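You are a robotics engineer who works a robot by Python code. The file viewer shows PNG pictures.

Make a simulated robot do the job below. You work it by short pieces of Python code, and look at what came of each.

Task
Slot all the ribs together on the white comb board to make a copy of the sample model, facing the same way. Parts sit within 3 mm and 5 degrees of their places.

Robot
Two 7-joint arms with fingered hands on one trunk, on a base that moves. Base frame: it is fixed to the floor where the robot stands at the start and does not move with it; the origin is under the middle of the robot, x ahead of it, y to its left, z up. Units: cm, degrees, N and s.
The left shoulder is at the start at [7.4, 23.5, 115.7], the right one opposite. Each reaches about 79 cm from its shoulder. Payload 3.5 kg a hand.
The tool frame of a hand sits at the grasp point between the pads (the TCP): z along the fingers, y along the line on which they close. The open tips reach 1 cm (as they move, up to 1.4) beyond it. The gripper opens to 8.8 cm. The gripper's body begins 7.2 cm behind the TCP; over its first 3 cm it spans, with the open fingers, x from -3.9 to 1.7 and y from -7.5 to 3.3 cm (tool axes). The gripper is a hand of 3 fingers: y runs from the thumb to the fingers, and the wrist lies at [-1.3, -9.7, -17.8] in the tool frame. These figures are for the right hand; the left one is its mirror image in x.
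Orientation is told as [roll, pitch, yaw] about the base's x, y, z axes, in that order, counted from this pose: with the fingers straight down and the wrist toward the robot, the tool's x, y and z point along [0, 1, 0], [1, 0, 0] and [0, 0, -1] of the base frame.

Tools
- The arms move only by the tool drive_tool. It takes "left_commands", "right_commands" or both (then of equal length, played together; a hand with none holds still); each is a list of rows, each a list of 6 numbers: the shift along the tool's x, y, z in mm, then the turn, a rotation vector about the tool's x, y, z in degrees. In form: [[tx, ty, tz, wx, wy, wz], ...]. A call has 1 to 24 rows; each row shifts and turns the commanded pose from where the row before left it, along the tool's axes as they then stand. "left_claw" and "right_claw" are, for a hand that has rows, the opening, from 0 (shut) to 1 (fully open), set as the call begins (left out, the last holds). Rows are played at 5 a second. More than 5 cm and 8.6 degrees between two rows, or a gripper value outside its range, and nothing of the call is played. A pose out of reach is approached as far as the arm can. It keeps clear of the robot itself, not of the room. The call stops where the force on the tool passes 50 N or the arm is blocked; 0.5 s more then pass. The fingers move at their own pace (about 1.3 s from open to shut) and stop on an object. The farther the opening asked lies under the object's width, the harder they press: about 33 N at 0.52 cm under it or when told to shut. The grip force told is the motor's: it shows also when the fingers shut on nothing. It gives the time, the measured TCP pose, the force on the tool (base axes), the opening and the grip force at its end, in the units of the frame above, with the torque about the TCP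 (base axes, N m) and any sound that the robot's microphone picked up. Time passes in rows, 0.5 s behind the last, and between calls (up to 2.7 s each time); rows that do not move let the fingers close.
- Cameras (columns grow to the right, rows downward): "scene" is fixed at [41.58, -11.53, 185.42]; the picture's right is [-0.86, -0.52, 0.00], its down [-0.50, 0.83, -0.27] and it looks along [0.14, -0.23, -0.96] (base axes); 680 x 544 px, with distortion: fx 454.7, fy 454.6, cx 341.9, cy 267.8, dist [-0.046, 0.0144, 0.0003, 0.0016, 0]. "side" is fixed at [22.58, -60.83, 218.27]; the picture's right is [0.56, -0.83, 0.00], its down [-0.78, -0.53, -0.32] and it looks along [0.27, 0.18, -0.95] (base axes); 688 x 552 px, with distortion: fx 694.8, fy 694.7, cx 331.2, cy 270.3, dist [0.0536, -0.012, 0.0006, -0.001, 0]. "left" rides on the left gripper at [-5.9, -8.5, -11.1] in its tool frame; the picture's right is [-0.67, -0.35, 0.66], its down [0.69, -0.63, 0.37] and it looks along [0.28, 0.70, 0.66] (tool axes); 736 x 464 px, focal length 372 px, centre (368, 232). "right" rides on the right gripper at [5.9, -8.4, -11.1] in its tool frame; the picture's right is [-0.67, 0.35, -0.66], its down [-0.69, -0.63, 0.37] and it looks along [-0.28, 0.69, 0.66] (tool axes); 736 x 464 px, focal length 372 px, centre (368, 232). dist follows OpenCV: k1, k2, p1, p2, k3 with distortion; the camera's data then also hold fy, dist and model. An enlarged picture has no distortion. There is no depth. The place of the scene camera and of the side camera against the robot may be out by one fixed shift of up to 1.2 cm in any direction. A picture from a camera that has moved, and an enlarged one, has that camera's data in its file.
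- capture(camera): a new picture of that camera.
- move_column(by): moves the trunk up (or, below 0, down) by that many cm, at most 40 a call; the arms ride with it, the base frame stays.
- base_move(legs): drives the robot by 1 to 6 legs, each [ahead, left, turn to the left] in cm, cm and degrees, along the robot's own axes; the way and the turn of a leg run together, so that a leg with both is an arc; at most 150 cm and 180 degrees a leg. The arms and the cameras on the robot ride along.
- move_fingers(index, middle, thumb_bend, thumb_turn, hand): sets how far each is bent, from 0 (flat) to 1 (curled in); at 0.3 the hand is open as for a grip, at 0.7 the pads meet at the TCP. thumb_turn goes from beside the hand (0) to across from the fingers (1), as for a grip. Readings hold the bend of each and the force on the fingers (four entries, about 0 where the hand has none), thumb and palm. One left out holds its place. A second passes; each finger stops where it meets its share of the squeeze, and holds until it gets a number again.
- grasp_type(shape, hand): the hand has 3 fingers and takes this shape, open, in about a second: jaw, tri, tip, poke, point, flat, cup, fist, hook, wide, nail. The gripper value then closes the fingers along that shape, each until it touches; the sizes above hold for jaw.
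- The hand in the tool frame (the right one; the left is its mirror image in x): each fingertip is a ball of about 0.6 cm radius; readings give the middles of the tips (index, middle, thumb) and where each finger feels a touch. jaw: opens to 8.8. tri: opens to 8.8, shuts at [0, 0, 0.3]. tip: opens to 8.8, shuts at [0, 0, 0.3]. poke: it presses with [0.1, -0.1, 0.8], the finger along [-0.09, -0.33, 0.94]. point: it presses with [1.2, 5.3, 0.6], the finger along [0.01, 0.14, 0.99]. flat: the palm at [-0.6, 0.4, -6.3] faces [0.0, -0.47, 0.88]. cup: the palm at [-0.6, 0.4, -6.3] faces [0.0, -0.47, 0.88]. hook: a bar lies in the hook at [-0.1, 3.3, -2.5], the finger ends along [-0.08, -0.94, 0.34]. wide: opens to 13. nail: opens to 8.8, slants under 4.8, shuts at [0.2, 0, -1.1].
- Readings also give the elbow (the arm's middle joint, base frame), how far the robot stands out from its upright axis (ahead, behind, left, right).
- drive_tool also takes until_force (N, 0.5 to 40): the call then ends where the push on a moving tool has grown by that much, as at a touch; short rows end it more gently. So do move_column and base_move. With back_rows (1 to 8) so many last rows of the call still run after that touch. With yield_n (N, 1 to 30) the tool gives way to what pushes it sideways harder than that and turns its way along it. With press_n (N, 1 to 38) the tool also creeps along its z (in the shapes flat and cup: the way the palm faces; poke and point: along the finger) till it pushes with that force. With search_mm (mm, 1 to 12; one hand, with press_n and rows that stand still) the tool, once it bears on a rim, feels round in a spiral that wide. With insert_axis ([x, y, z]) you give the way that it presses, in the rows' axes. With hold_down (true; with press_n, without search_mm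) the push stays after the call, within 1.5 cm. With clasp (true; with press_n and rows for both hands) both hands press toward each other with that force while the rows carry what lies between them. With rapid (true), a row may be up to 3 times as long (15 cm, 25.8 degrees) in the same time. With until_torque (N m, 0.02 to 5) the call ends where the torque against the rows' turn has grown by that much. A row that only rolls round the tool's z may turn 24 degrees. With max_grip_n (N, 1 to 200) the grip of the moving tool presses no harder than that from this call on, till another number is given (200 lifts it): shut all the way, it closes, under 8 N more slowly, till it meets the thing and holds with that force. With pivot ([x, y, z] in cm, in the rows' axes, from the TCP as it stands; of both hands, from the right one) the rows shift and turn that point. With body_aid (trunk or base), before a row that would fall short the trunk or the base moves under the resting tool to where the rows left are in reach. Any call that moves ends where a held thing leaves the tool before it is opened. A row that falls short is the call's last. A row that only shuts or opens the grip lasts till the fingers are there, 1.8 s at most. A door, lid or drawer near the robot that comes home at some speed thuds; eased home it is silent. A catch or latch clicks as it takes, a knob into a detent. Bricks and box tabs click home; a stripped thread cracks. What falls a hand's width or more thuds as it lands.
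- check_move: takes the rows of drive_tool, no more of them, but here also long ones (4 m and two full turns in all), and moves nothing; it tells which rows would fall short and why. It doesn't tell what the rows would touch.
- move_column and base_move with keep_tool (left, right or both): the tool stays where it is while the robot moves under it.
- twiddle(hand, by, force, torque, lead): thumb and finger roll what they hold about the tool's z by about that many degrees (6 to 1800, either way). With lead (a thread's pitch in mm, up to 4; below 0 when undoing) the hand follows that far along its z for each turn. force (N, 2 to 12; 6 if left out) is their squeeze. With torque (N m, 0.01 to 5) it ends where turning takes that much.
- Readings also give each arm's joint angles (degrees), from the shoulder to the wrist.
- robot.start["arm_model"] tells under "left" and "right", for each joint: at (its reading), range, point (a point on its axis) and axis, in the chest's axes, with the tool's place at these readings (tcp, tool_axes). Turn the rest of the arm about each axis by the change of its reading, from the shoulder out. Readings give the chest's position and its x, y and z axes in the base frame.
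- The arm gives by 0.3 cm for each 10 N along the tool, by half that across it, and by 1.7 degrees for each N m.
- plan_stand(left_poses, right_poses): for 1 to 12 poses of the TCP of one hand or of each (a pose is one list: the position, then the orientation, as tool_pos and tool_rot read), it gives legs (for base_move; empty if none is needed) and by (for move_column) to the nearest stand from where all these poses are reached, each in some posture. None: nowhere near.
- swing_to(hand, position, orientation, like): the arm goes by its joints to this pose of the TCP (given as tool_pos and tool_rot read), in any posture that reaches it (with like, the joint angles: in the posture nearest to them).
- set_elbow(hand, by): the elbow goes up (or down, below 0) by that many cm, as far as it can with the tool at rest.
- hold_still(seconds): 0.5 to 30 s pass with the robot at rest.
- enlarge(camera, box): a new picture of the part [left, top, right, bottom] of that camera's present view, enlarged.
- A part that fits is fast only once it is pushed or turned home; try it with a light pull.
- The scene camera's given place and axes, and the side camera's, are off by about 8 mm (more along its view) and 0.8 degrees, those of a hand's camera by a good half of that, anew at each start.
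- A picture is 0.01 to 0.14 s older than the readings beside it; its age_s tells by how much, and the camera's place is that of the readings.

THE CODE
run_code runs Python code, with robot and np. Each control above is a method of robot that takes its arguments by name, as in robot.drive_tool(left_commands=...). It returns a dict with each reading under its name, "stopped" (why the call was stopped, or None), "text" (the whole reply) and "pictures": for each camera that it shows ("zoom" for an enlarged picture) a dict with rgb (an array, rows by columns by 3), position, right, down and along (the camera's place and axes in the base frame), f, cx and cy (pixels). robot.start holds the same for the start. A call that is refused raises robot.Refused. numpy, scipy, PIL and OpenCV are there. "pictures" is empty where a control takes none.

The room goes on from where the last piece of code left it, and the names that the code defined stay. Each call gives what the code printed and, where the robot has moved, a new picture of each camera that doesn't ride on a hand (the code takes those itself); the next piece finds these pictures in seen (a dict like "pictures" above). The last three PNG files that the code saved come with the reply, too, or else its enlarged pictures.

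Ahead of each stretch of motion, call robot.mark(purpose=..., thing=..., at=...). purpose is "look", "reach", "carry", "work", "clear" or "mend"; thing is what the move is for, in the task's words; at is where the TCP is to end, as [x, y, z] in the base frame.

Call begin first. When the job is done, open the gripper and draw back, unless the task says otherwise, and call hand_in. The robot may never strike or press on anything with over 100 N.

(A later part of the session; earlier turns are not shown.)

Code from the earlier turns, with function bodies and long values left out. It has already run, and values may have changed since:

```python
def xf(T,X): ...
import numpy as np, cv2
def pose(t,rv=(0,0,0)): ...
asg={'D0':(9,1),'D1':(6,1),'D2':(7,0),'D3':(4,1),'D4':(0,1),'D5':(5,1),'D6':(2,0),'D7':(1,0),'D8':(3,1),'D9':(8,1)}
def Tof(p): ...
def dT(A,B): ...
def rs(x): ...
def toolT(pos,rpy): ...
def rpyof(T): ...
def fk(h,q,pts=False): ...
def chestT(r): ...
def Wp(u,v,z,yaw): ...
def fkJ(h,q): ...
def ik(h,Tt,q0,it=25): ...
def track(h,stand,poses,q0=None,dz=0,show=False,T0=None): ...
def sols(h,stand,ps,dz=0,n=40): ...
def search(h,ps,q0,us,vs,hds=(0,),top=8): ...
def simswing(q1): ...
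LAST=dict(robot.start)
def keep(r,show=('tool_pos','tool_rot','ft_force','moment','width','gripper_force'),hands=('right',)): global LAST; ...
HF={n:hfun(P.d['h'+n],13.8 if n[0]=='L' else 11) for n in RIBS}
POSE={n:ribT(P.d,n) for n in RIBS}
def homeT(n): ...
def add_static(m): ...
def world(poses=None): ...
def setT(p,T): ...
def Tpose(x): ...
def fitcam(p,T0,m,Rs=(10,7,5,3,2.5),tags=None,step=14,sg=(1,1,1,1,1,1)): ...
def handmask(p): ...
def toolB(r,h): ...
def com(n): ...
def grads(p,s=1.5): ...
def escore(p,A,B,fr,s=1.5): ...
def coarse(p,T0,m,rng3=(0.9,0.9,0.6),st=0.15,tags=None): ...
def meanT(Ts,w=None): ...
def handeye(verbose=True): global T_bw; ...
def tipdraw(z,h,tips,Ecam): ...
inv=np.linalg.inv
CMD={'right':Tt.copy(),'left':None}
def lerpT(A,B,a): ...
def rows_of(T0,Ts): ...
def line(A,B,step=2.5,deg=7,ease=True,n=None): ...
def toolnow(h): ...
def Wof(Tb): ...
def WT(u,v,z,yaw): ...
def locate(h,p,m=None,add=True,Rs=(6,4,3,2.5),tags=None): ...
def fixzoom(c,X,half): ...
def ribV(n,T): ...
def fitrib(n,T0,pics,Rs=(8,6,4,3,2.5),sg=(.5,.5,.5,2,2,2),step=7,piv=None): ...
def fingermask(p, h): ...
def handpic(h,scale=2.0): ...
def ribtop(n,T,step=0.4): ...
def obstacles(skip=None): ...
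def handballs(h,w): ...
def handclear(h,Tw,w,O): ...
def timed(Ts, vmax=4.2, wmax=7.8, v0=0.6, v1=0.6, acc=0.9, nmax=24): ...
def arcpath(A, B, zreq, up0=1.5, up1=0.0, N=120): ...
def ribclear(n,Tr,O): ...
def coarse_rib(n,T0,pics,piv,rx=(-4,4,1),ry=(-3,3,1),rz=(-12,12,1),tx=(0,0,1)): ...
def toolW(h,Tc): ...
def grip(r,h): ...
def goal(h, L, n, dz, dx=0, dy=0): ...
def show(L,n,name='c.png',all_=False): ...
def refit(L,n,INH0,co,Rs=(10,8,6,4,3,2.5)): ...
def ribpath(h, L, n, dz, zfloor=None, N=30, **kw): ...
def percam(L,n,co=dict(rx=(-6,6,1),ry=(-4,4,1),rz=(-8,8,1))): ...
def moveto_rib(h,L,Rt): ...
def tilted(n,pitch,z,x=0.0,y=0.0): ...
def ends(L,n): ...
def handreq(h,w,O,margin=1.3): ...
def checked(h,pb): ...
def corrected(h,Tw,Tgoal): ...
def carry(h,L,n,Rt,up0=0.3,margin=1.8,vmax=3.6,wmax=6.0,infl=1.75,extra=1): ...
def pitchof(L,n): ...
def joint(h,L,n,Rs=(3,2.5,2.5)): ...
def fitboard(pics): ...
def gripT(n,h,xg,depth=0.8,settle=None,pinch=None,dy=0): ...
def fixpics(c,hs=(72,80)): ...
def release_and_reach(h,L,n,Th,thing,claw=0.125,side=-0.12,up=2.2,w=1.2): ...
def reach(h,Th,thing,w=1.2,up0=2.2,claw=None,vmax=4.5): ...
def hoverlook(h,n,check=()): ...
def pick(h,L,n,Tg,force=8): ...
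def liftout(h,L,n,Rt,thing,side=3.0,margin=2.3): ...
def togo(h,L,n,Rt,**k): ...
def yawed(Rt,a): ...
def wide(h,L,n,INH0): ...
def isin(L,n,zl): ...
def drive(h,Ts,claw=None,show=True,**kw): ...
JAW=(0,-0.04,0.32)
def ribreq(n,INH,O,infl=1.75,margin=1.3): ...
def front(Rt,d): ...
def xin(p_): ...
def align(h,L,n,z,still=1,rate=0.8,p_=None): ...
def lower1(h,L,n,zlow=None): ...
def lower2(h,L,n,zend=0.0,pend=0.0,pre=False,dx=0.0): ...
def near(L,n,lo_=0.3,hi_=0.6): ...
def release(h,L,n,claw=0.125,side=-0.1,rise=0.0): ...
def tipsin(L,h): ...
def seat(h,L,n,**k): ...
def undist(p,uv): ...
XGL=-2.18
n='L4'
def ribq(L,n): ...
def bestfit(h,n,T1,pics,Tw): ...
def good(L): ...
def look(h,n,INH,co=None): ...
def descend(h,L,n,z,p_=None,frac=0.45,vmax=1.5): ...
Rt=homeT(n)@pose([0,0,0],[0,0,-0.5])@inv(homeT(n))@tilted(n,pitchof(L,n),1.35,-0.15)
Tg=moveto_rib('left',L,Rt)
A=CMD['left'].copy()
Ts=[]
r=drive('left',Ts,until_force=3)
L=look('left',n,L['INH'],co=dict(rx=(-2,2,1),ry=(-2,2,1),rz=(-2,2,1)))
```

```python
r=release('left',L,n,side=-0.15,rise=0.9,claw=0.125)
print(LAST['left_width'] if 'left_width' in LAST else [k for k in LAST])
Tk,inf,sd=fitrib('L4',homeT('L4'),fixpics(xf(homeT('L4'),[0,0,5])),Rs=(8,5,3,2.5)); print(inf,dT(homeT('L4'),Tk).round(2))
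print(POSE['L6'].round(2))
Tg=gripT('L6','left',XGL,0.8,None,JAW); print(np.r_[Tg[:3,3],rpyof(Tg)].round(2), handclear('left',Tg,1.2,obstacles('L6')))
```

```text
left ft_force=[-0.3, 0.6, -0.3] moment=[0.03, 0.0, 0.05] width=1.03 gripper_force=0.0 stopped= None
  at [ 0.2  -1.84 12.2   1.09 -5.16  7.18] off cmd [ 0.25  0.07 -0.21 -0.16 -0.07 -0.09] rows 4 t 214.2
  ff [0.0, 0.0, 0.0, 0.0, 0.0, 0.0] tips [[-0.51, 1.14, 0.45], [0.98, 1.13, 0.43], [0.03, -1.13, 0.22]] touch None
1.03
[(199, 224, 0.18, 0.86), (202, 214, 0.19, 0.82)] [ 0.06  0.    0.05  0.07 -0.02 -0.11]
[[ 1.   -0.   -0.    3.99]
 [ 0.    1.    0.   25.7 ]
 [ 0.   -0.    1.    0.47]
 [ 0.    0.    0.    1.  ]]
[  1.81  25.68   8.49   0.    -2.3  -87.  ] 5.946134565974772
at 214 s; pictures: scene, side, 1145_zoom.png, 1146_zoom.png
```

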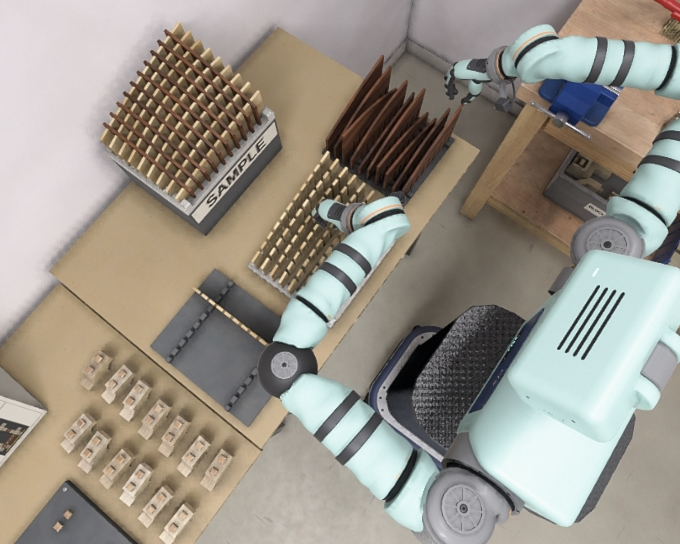

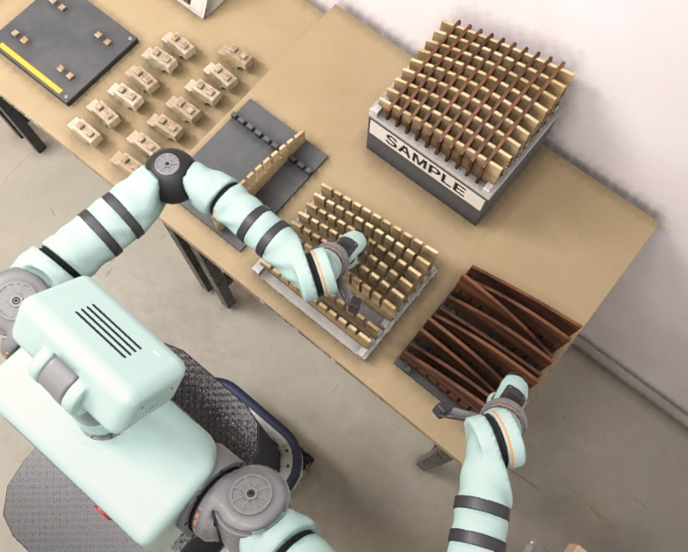

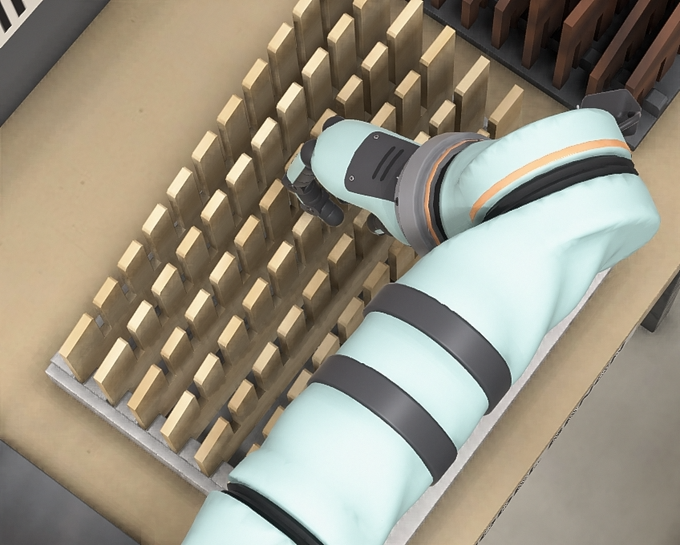

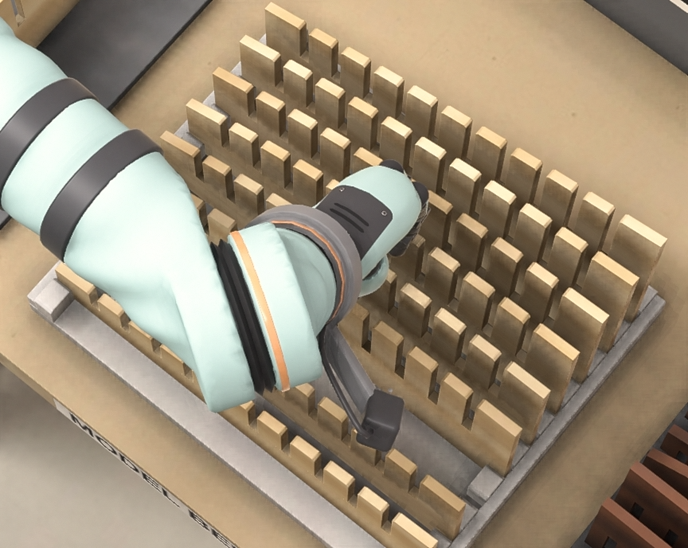

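```python
n='L6'; h='left'
Tg=gripT(n,h,XGL,0.8,None,JAW)
r=reach(h,pose([0,0,2.6])@Tg,'last light rib',claw=0.14)
if r is not None:
    L=hoverlook(h,n,check=('L4','L2','L7','L8')); show(L,n)
```

```text
17 hand clear [0.3, 1.7, 2.5, 2.7, 2.9, 3.1, 3.5, 4.0, 4.5, 5.0, 5.6, 5.1, 3.1, 1.9, 1.4, 1.3, 1.3]
left ft_force=[0.4, -0.5, -1.0] moment=[0.01, -0.03, -0.01] width=1.16 gripper_force=0.1 stopped= None
  at [  1.91  25.88  11.38   0.1   -2.28 -86.68] off cmd [ 0.11 -0.19 -0.3   0.02  0.11 -0.32] rows 17 t 218.3
cam fit {'n': 3218, 'tot': 3273, 'med': 0.46, 'in1': 0.77} tool in W [  1.84  25.78  11.27   0.06  -2.24 -86.68] minus predicted [-0.07 -0.1  -0.11]
  target L6 [(664, 673, 0.21, 0.92), (184, 184, 0.4, 0.86), (260, 269, 0.3, 0.93)] against model [ 0.02  0.   -0.03  0.14 -0.11  0.09]
  placed L4 [(221, 223, 0.16, 0.9), (225, 227, 0.15, 0.95)] against home [ 0.06 -0.    0.03  0.06  0.01 -0.11]
  placed L2 [(221, 226, 0.19, 0.92), (225, 230, 0.15, 0.96)] against home [-0.05 -0.02  0.05 -0.05 -0.08  0.01]
  placed L7 [(234, 235, 0.1, 0.96), (248, 248, 0.12, 0.96)] against home [-0.02  0.01  0.   -0.02 -0.01 -0.1 ]
  placed L8 [(203, 206, 0.19, 0.93), (214, 215, 0.14, 0.96)] against home [ 0.02  0.04 -0.07 -0.02 -0.12 -0.  ]
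  joint [(4113, 0.41, 0.79), (282, 0.37, 0.84), (391, 0.25, 0.92)] [ 0.02  0.   -0.    0.15 -0.12  0.08] tool [  1.84  25.77  11.3    0.09  -2.2  -86.68] cmd [  1.81  25.68  11.09   0.    -2.3  -87.  ]
at 218 s; pictures: scene, side, c.png
```

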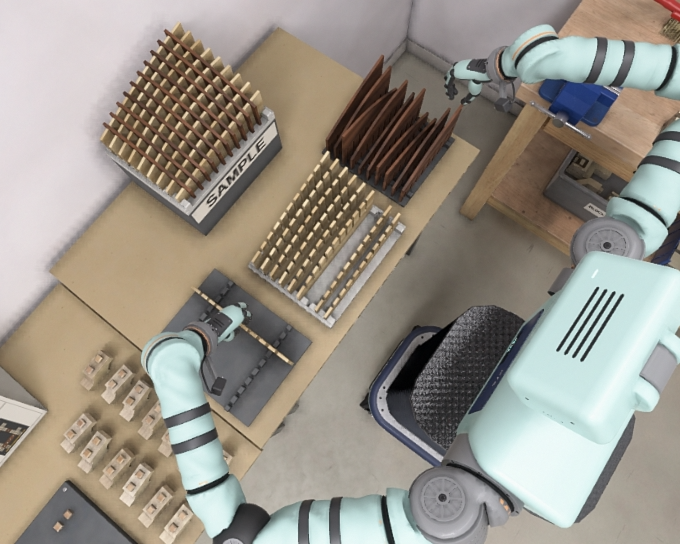

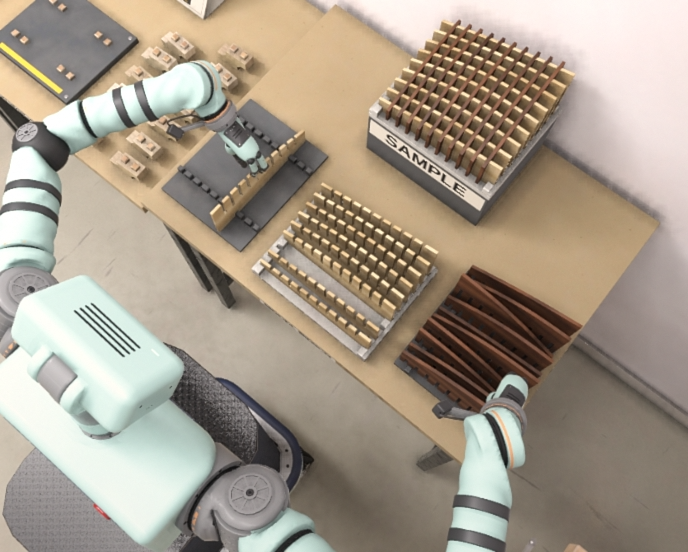

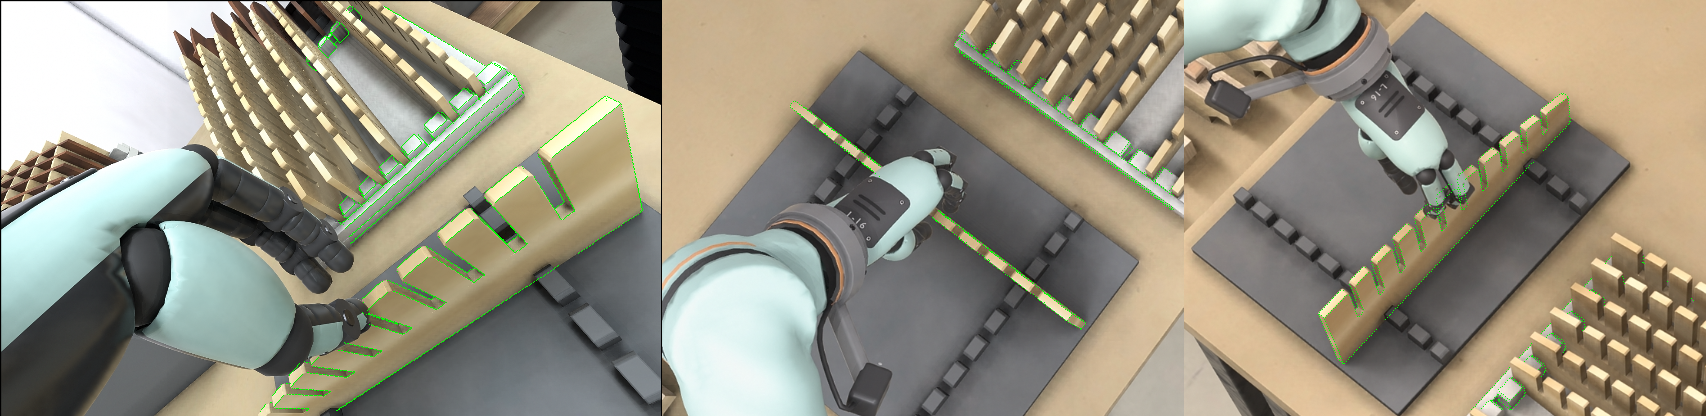

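```python
xs=np.linspace(-13.7,13.7,8)
for k in ('L8','L6','L7'): print(k,asg[k],np.round([HF[k](x*(-1 if asg[k][1] else 1)) for x in xs],1))
print(com('L6'))
Tg=gripT(n,h,XGL,0.8,None,JAW)
L1=pick(h,L,n,Tg,force=6)
if L1 is not None:
    L=L1
    L2=liftout(h,L,n,tilted(n,3,9.0),'last light rib',side=1.5,margin=2.6)
    if L2 is not None: L=L2; tipsin(L,h); show(L,n)
```

```text
L8 (1, 1) [8.3 8.1 7.8 7.3 6.7 5.8 4.8 3.7]
L6 (2, 0) [9.1 9.1 8.9 8.5 7.7 6.7 5.5 4.1]
L7 (3, 1) [10.  10.   9.9  9.5  8.8  7.6  6.2  4.6]
(np.float64(-1.5907189530806276), np.float64(3.6621522900340495), np.float64(183.26312522458477))
left ft_force=[-0.6, 0.2, 0.5] moment=[0.04, 0.01, -0.02] width=1.16 gripper_force=0.1 stopped= None
  at [  1.82  25.86   8.47   0.04  -2.31 -87.15] off cmd [ 0.05 -0.28 -0.2   0.09  0.14 -0.17] rows 4 t 219.9
left ft_force=[-0.2, 0.0, 0.3] moment=[-0.01, 0.0, 0.0] width=0.01 gripper_force=6.2 stopped= None
  at [  1.82  25.86   8.49   0.07  -2.28 -87.14] off cmd [ 0.05 -0.28 -0.22  0.12  0.17 -0.17] rows 2 t 221.1
  ff [4.0, 2.6, 0.0, 0.0, 6.3, 0.0] tips [[-0.56, 0.44, 0.39], [0.89, 0.59, 0.35], [0.02, -0.91, 0.3]] touch [[-0.51, 0.19, 0.3], [0.69, 0.17, 0.39], [0.04, -0.35, 0.25]]
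6 rib clear [0.0, 0.1, 1.6, 3.3, 4.4, 4.9]
left ft_force=[-1.0, -0.3, -1.2] moment=[-0.01, 0.02, -0.02] width=0.01 gripper_force=5.6 stopped= None
  at [  1.49  24.37  14.53  -0.28  -2.35 -82.37] off cmd [ 0.11 -0.32 -0.27  0.18 -0.05  0.12] rows 6 t 222.6
  ff [4.0, 2.6, 0.1, 0.0, 6.4, 0.1] tips [[-0.58, 0.54, 0.3], [0.89, 0.59, 0.35], [0.02, -0.91, 0.3]] touch [[-0.5, 0.11, 0.47], [0.79, 0.27, 0.3], [0.02, -0.42, 0.31]]
  look q [0.96, 0.86, 0.9] tool [  1.47  24.24  14.62  -0.14  -2.26 -82.29] moved in hand [-0.01  0.13  0.01 -0.64  0.39 -1.42] 
  rib against home [ 24.46  -8.37   5.79  -0.11   0.71 -86.6 ]
  tips in rib [[-2.7, -0.75, 7.73], [-1.23, -0.69, 7.69], [-2.21, 0.74, 7.68]]
at 223 s; pictures: scene, side, c.png
```

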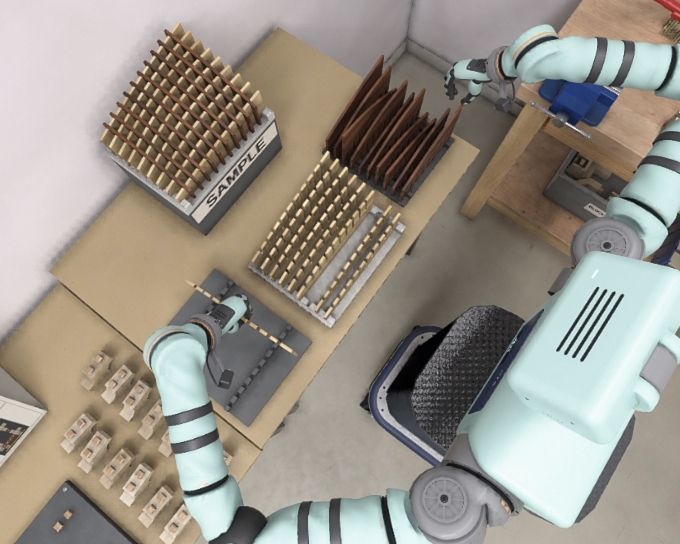

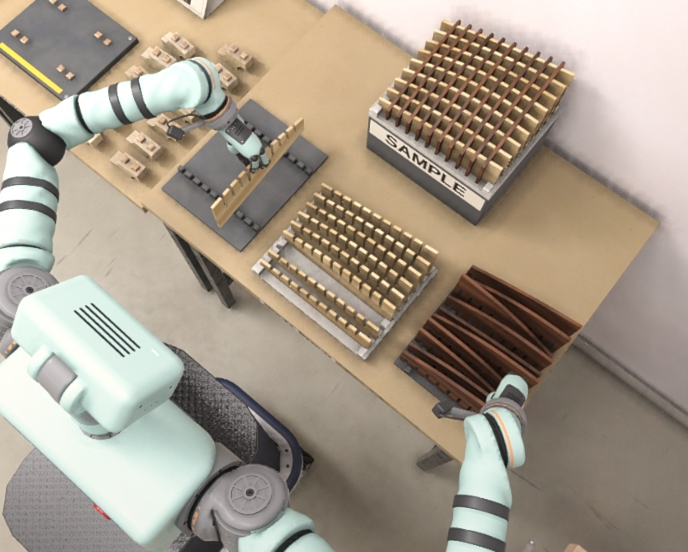

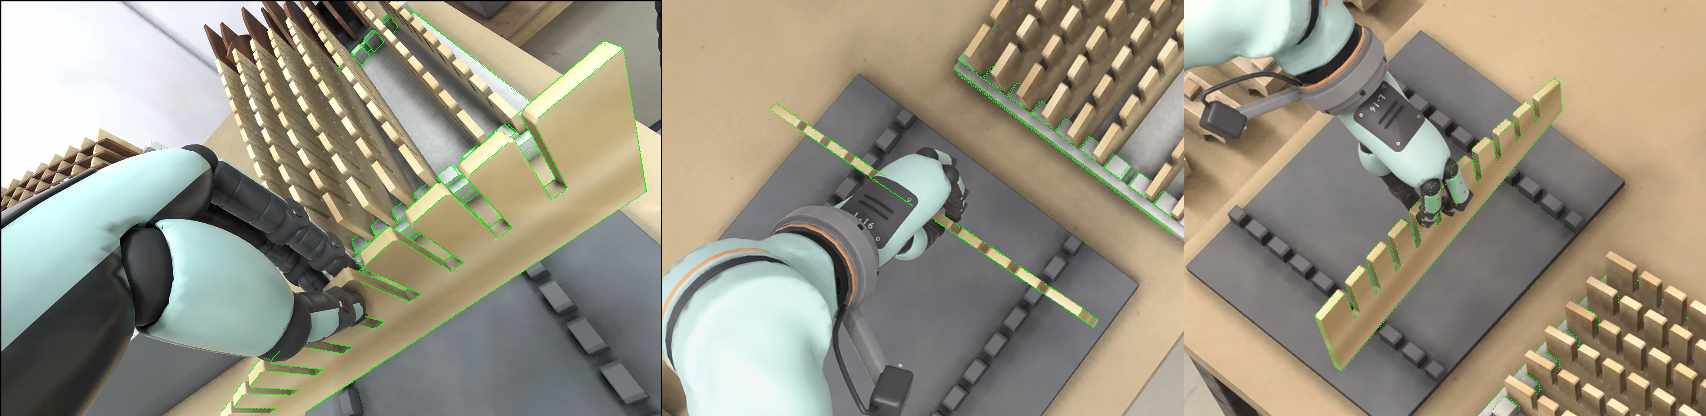

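```python
L2=togo(h,L,n,tilted(n,3,8.3),infl=2.4,margin=2)
if L2 is not None: L=L2; tipsin(L,h); show(L,n)
```

```text
20 rib clear [5.0, 5.3, 5.7, 6.2, 5.3, 4.7, 4.5, 4.4, 4.3, 4.1, 4.0, 4.0, 4.0, 4.0, 3.9, 3.7, 2.7, 1.9, 1.8, 1.8] hand clear 6.8
left ft_force=[-0.4, 0.2, -0.6] moment=[0.01, -0.03, -0.01] width=0.01 gripper_force=5.9 stopped= None
  at [-4.51 -1.52 17.93 -2.92 -2.08  4.39] off cmd [ 0.28 -0.05 -0.34 -0.25 -0.14  0.06] rows 22 t 227.7
  ff [4.1, 2.6, 0.0, 0.0, 6.1, 0.0] tips [[-0.58, 0.54, 0.3], [1.04, 0.62, 0.35], [0.02, -0.91, 0.3]] touch [[-0.54, 0.13, 0.44], [0.92, 0.32, 0.35], [0.01, -0.47, 0.34]]
  look q [0.9, 0.78, 0.82] tool [-4.56 -1.53 17.85 -3.05 -2.    4.36] moved in hand [-0.   -0.01 -0.04  1.6   1.34 -0.61] 
  rib against home [-0.02  0.04  8.86  1.11  4.67 -0.72]
  ends against home (along, across, up): [[0.03, 0.2, 9.98], [-0.07, -0.12, 7.74]]
  tips in rib [[-2.69, -0.75, 7.77], [-1.07, -0.69, 7.77], [-2.22, 0.74, 7.7]]
at 228 s; pictures: scene, side, c.png
```

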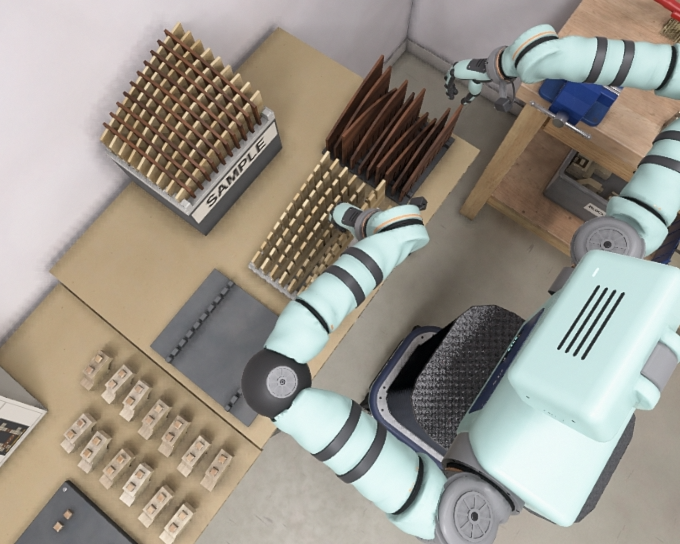

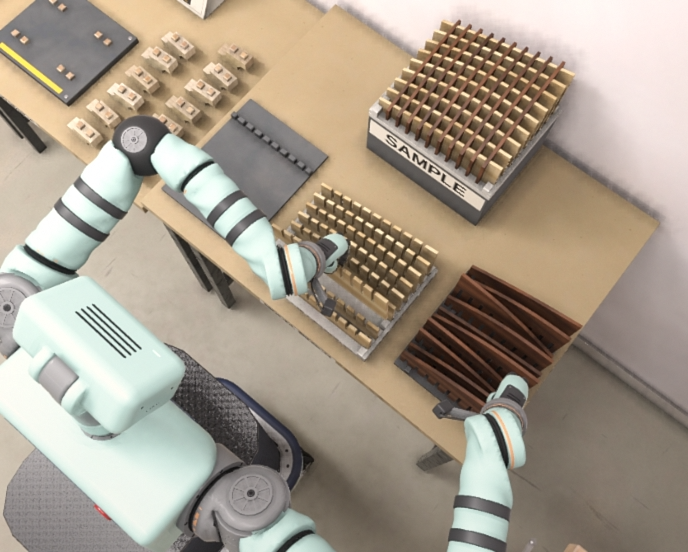

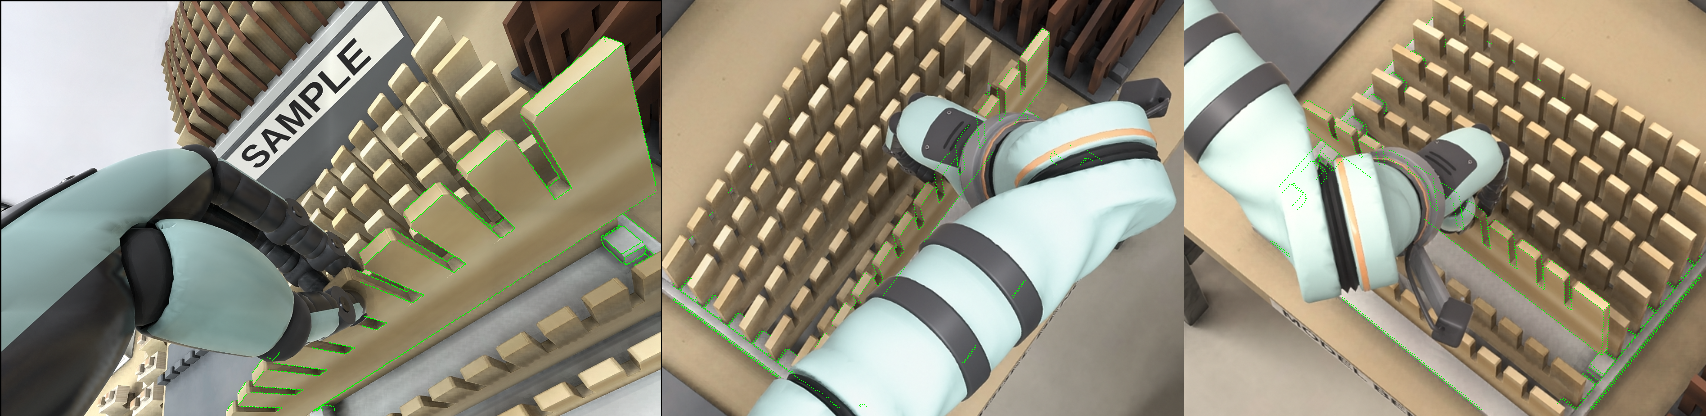

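```python
L=descend(h,L,n,2.25); show(L,n)
O=obstacles(n)
for pe,z in ((0,0),(0,0.6),(0,0.9),(2,0.05),(2,0.2),(1,0.5)):
    T=tilted(n,pe+1e-4,z)@inv(L['INH']); print(pe,z,'hand clear shut/open',round(handclear(h,T,0.25,O),2),round(handclear(h,T,1.05,O),2))
```

```text
clear [1.8, 1.8, 1.8, 1.8, 1.4, 0.7, 0.5]
left ft_force=[-0.2, 0.1, -0.7] moment=[-0.03, 0.01, 0.02] width=0.01 gripper_force=6.4 stopped= None
  at [-4.42 -1.47 12.44 -2.78 -2.84  5.34] off cmd [ 0.33  0.14 -0.33  0.05  0.1  -0.14] rows 8 t 229.4
  ff [4.4, 2.9, 0.1, 0.1, 6.5, 0.0] tips [[-0.58, 0.54, 0.3], [1.04, 0.62, 0.35], [-0.07, -0.81, 0.24]] touch [[-0.48, 0.04, 0.46], [0.88, 0.33, 0.39], [0.01, -0.48, 0.39]]
  look q [0.91, 0.83, 0.82] tool [-4.53 -1.5  12.39 -2.88 -2.84  5.3 ] moved in hand [-0.   -0.02 -0.02  0.44  0.26 -0.1 ] 
  rib against home [-0.   -0.05  3.38  0.69  4.69  0.09]
  ends against home (along, across, up): [[0.05, -0.08, 4.51], [-0.05, -0.02, 2.25]]
0 0 hand clear shut/open -0.38 -0.58
0 0.6 hand clear shut/open -0.12 -0.41
0 0.9 hand clear shut/open -0.02 -0.29
2 0.05 hand clear shut/open -0.08 -0.39
2 0.2 hand clear shut/open -0.04 -0.33
1 0.5 hand clear shut/open -0.06 -0.36
at 229 s; pictures: scene, side, c.png
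```

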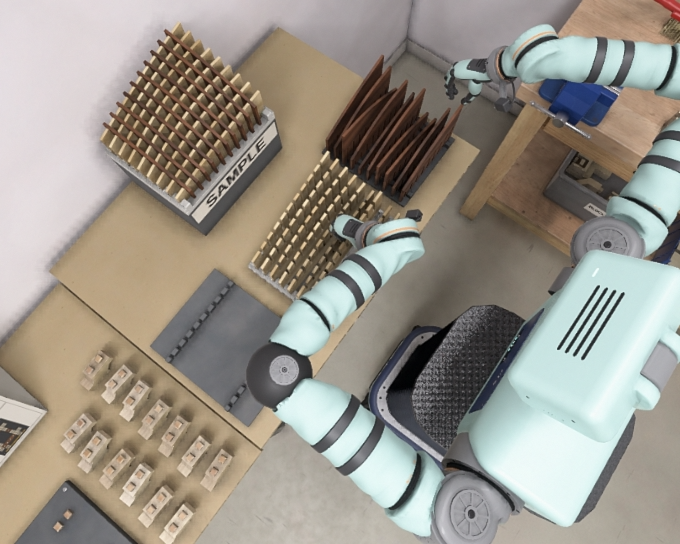

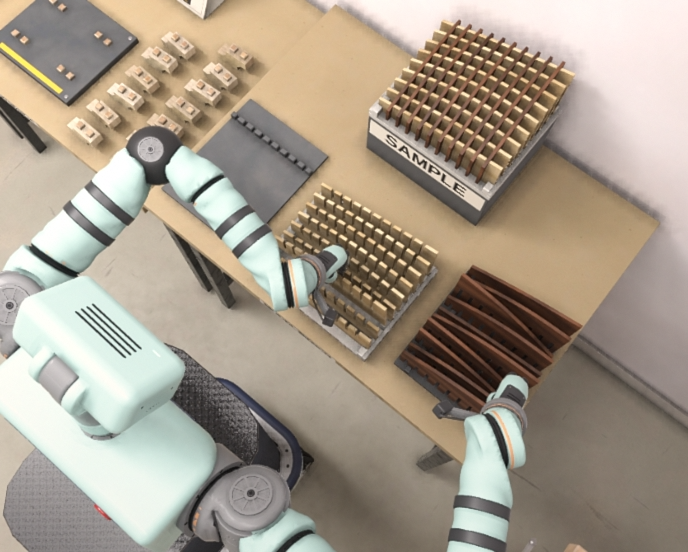

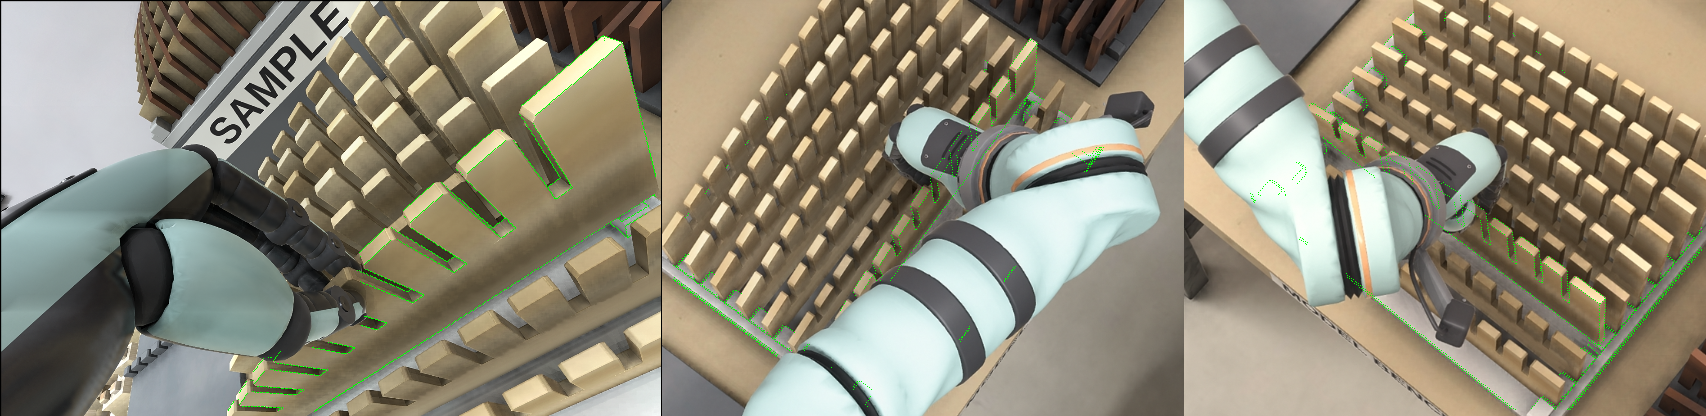

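```python
L=lower1(h,L,n,zlow=0.75)
if isin(L,n,1.15) and LAST['stopped'] is None:
    L=lower2(h,L,n,zend=0.65,pend=0.7)
show(L,n); tipsin(L,h)
```

```text
ends against home (along, across, up): [[0.05, -0.08, 4.51], [-0.05, -0.02, 2.25]]
left ft_force=[-0.9, 0.2, -1.4] moment=[0.02, 0.04, -0.02] width=0.01 gripper_force=6.4 stopped= None
  at [-4.52 -1.4  10.87 -2.89 -3.47  5.31] off cmd [ 0.45  0.2  -0.26  0.11  0.06 -0.17] rows 8 t 231.4
  ff [4.2, 2.9, 0.0, 0.0, 6.6, 0.0] tips [[-0.58, 0.54, 0.3], [1.04, 0.62, 0.35], [-0.07, -0.81, 0.24]] touch [[-0.52, 0.11, 0.34], [0.92, 0.25, 0.39], [-0.01, -0.42, 0.28]]
  look q [0.87, 0.8, 0.83] tool [-4.74 -1.5  10.76 -3.01 -3.49  5.3 ] moved in hand [-0.   -0.    0.   -0.08  0.06 -0.25] 
  rib against home [-0.02  0.05  1.75 -0.05  4.82 -0.19]
  ends against home (along, across, up): [[0.03, 0.1, 2.91], [-0.07, 0.01, 0.59]]
  ends against home (along, across, up): [[0.03, 0.1, 2.91], [-0.07, 0.01, 0.59]]
left ft_force=[0.6, 0.6, -1.0] moment=[-0.02, 0.03, 0.03] width=0.01 gripper_force=5.9 stopped= None
  at [-4.6  -2.29 10.01  1.07 -3.85  5.  ] off cmd [ 0.13  0.03 -0.46  0.05 -0.11  0.06] rows 10 t 233.8
  ff [4.3, 3.1, 0.1, 0.1, 6.5, 0.1] tips [[-0.58, 0.54, 0.3], [1.04, 0.62, 0.35], [-0.07, -0.81, 0.24]] touch [[-0.49, 0.13, 0.37], [0.91, 0.31, 0.43], [0.0, -0.37, 0.26]]
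  look q [0.9, 0.83, 0.73] tool [-4.72 -2.22  9.8   0.97 -3.67  5.07] moved in hand [ 0.    0.01  0.01 -0.21  1.01  0.09] 
  rib against home [-0.31  0.04  0.88 -0.08  1.86 -0.07]
  ends against home (along, across, up): [[-0.3, 0.06, 1.33], [-0.32, 0.02, 0.43]]
  tips in rib [[-2.69, -0.74, 7.76], [-1.07, -0.68, 7.79], [-2.3, 0.65, 7.75]]
at 234 s; pictures: scene, side, c.png
```

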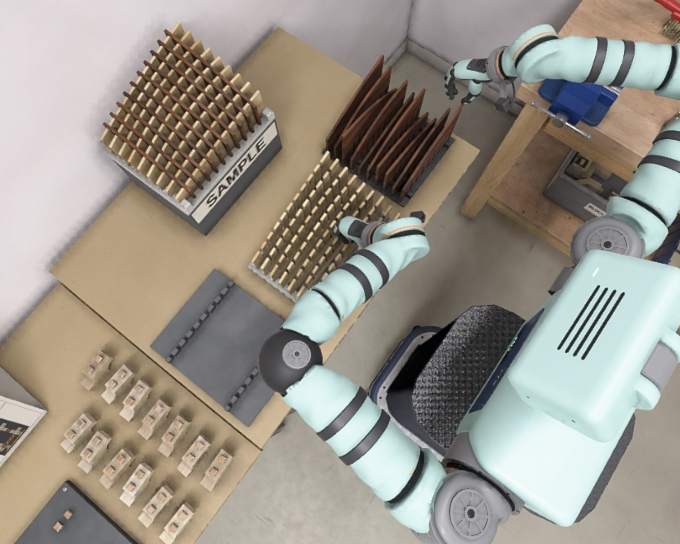

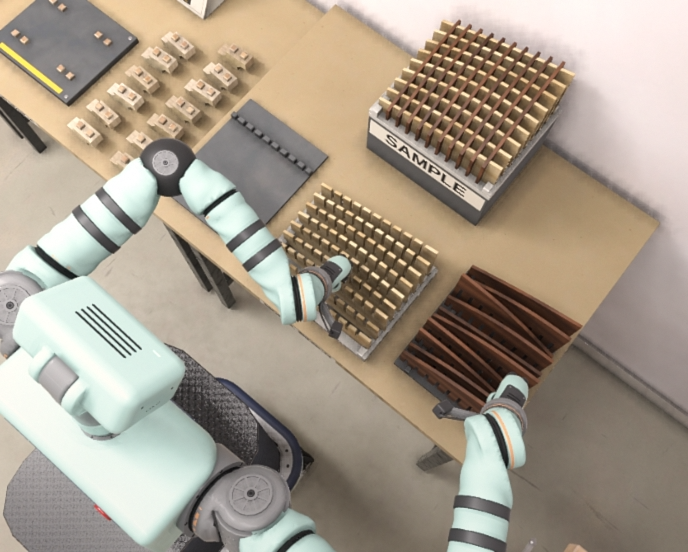

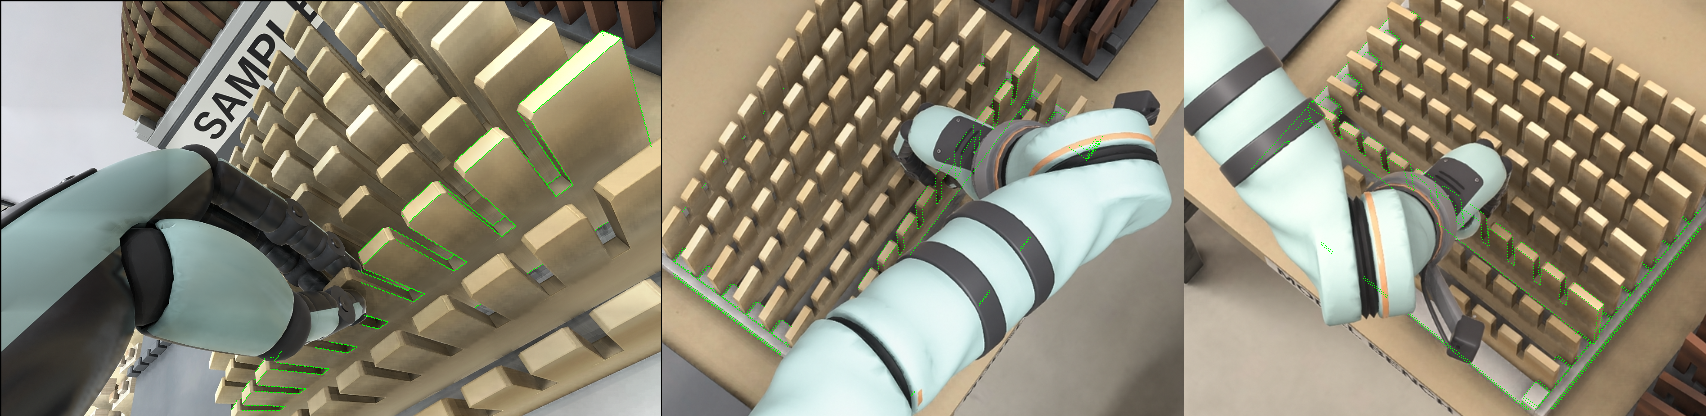

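```python
T1=moveto_rib(h,L,tilted(n,1.86,0.45,0.04)); T2=moveto_rib(h,L,tilted(n,1.3,0.33,0.03))
r=drive(h,[lerpT(CMD[h],T1,0.5),T1,T1,lerpT(T1,T2,0.5),T2],until_force=4); grip(r,h)
L=look(h,n,L['INH'],co=dict(rx=(-2,2,1),ry=(-2,2,1),rz=(-1,1,1))); ends(L,n); show(L,n)
```

```text
left ft_force=[-0.1, -0.4, -0.7] moment=[0.01, -0.01, 0.01] width=0.01 gripper_force=5.3 stopped= None
  at [-4.61 -2.02  9.45  1.71 -3.94  5.14] off cmd [ 0.14 -0.05 -0.17 -0.06 -0.03 -0.04] rows 5 t 235.1
  ff [4.4, 3.5, 0.1, 0.0, 6.4, 0.0] tips [[-0.58, 0.54, 0.3], [1.04, 0.62, 0.35], [-0.07, -0.81, 0.24]] touch [[-0.54, 0.01, 0.34], [0.98, 0.36, 0.35], [0.01, -0.36, 0.3]]
  look q [0.92, 0.83, 0.77] tool [-4.68 -1.94  9.43  1.6  -3.96  5.  ] moved in hand [-0.   -0.01 -0.01  0.49  0.19  0.03] 
  rib against home [ 0.04  0.02  0.51  0.18  1.4  -0.07]
  ends against home (along, across, up): [[0.04, 0.04, 0.85], [0.03, 0.0, 0.18]]
at 235 s; pictures: scene, side, c.png
```

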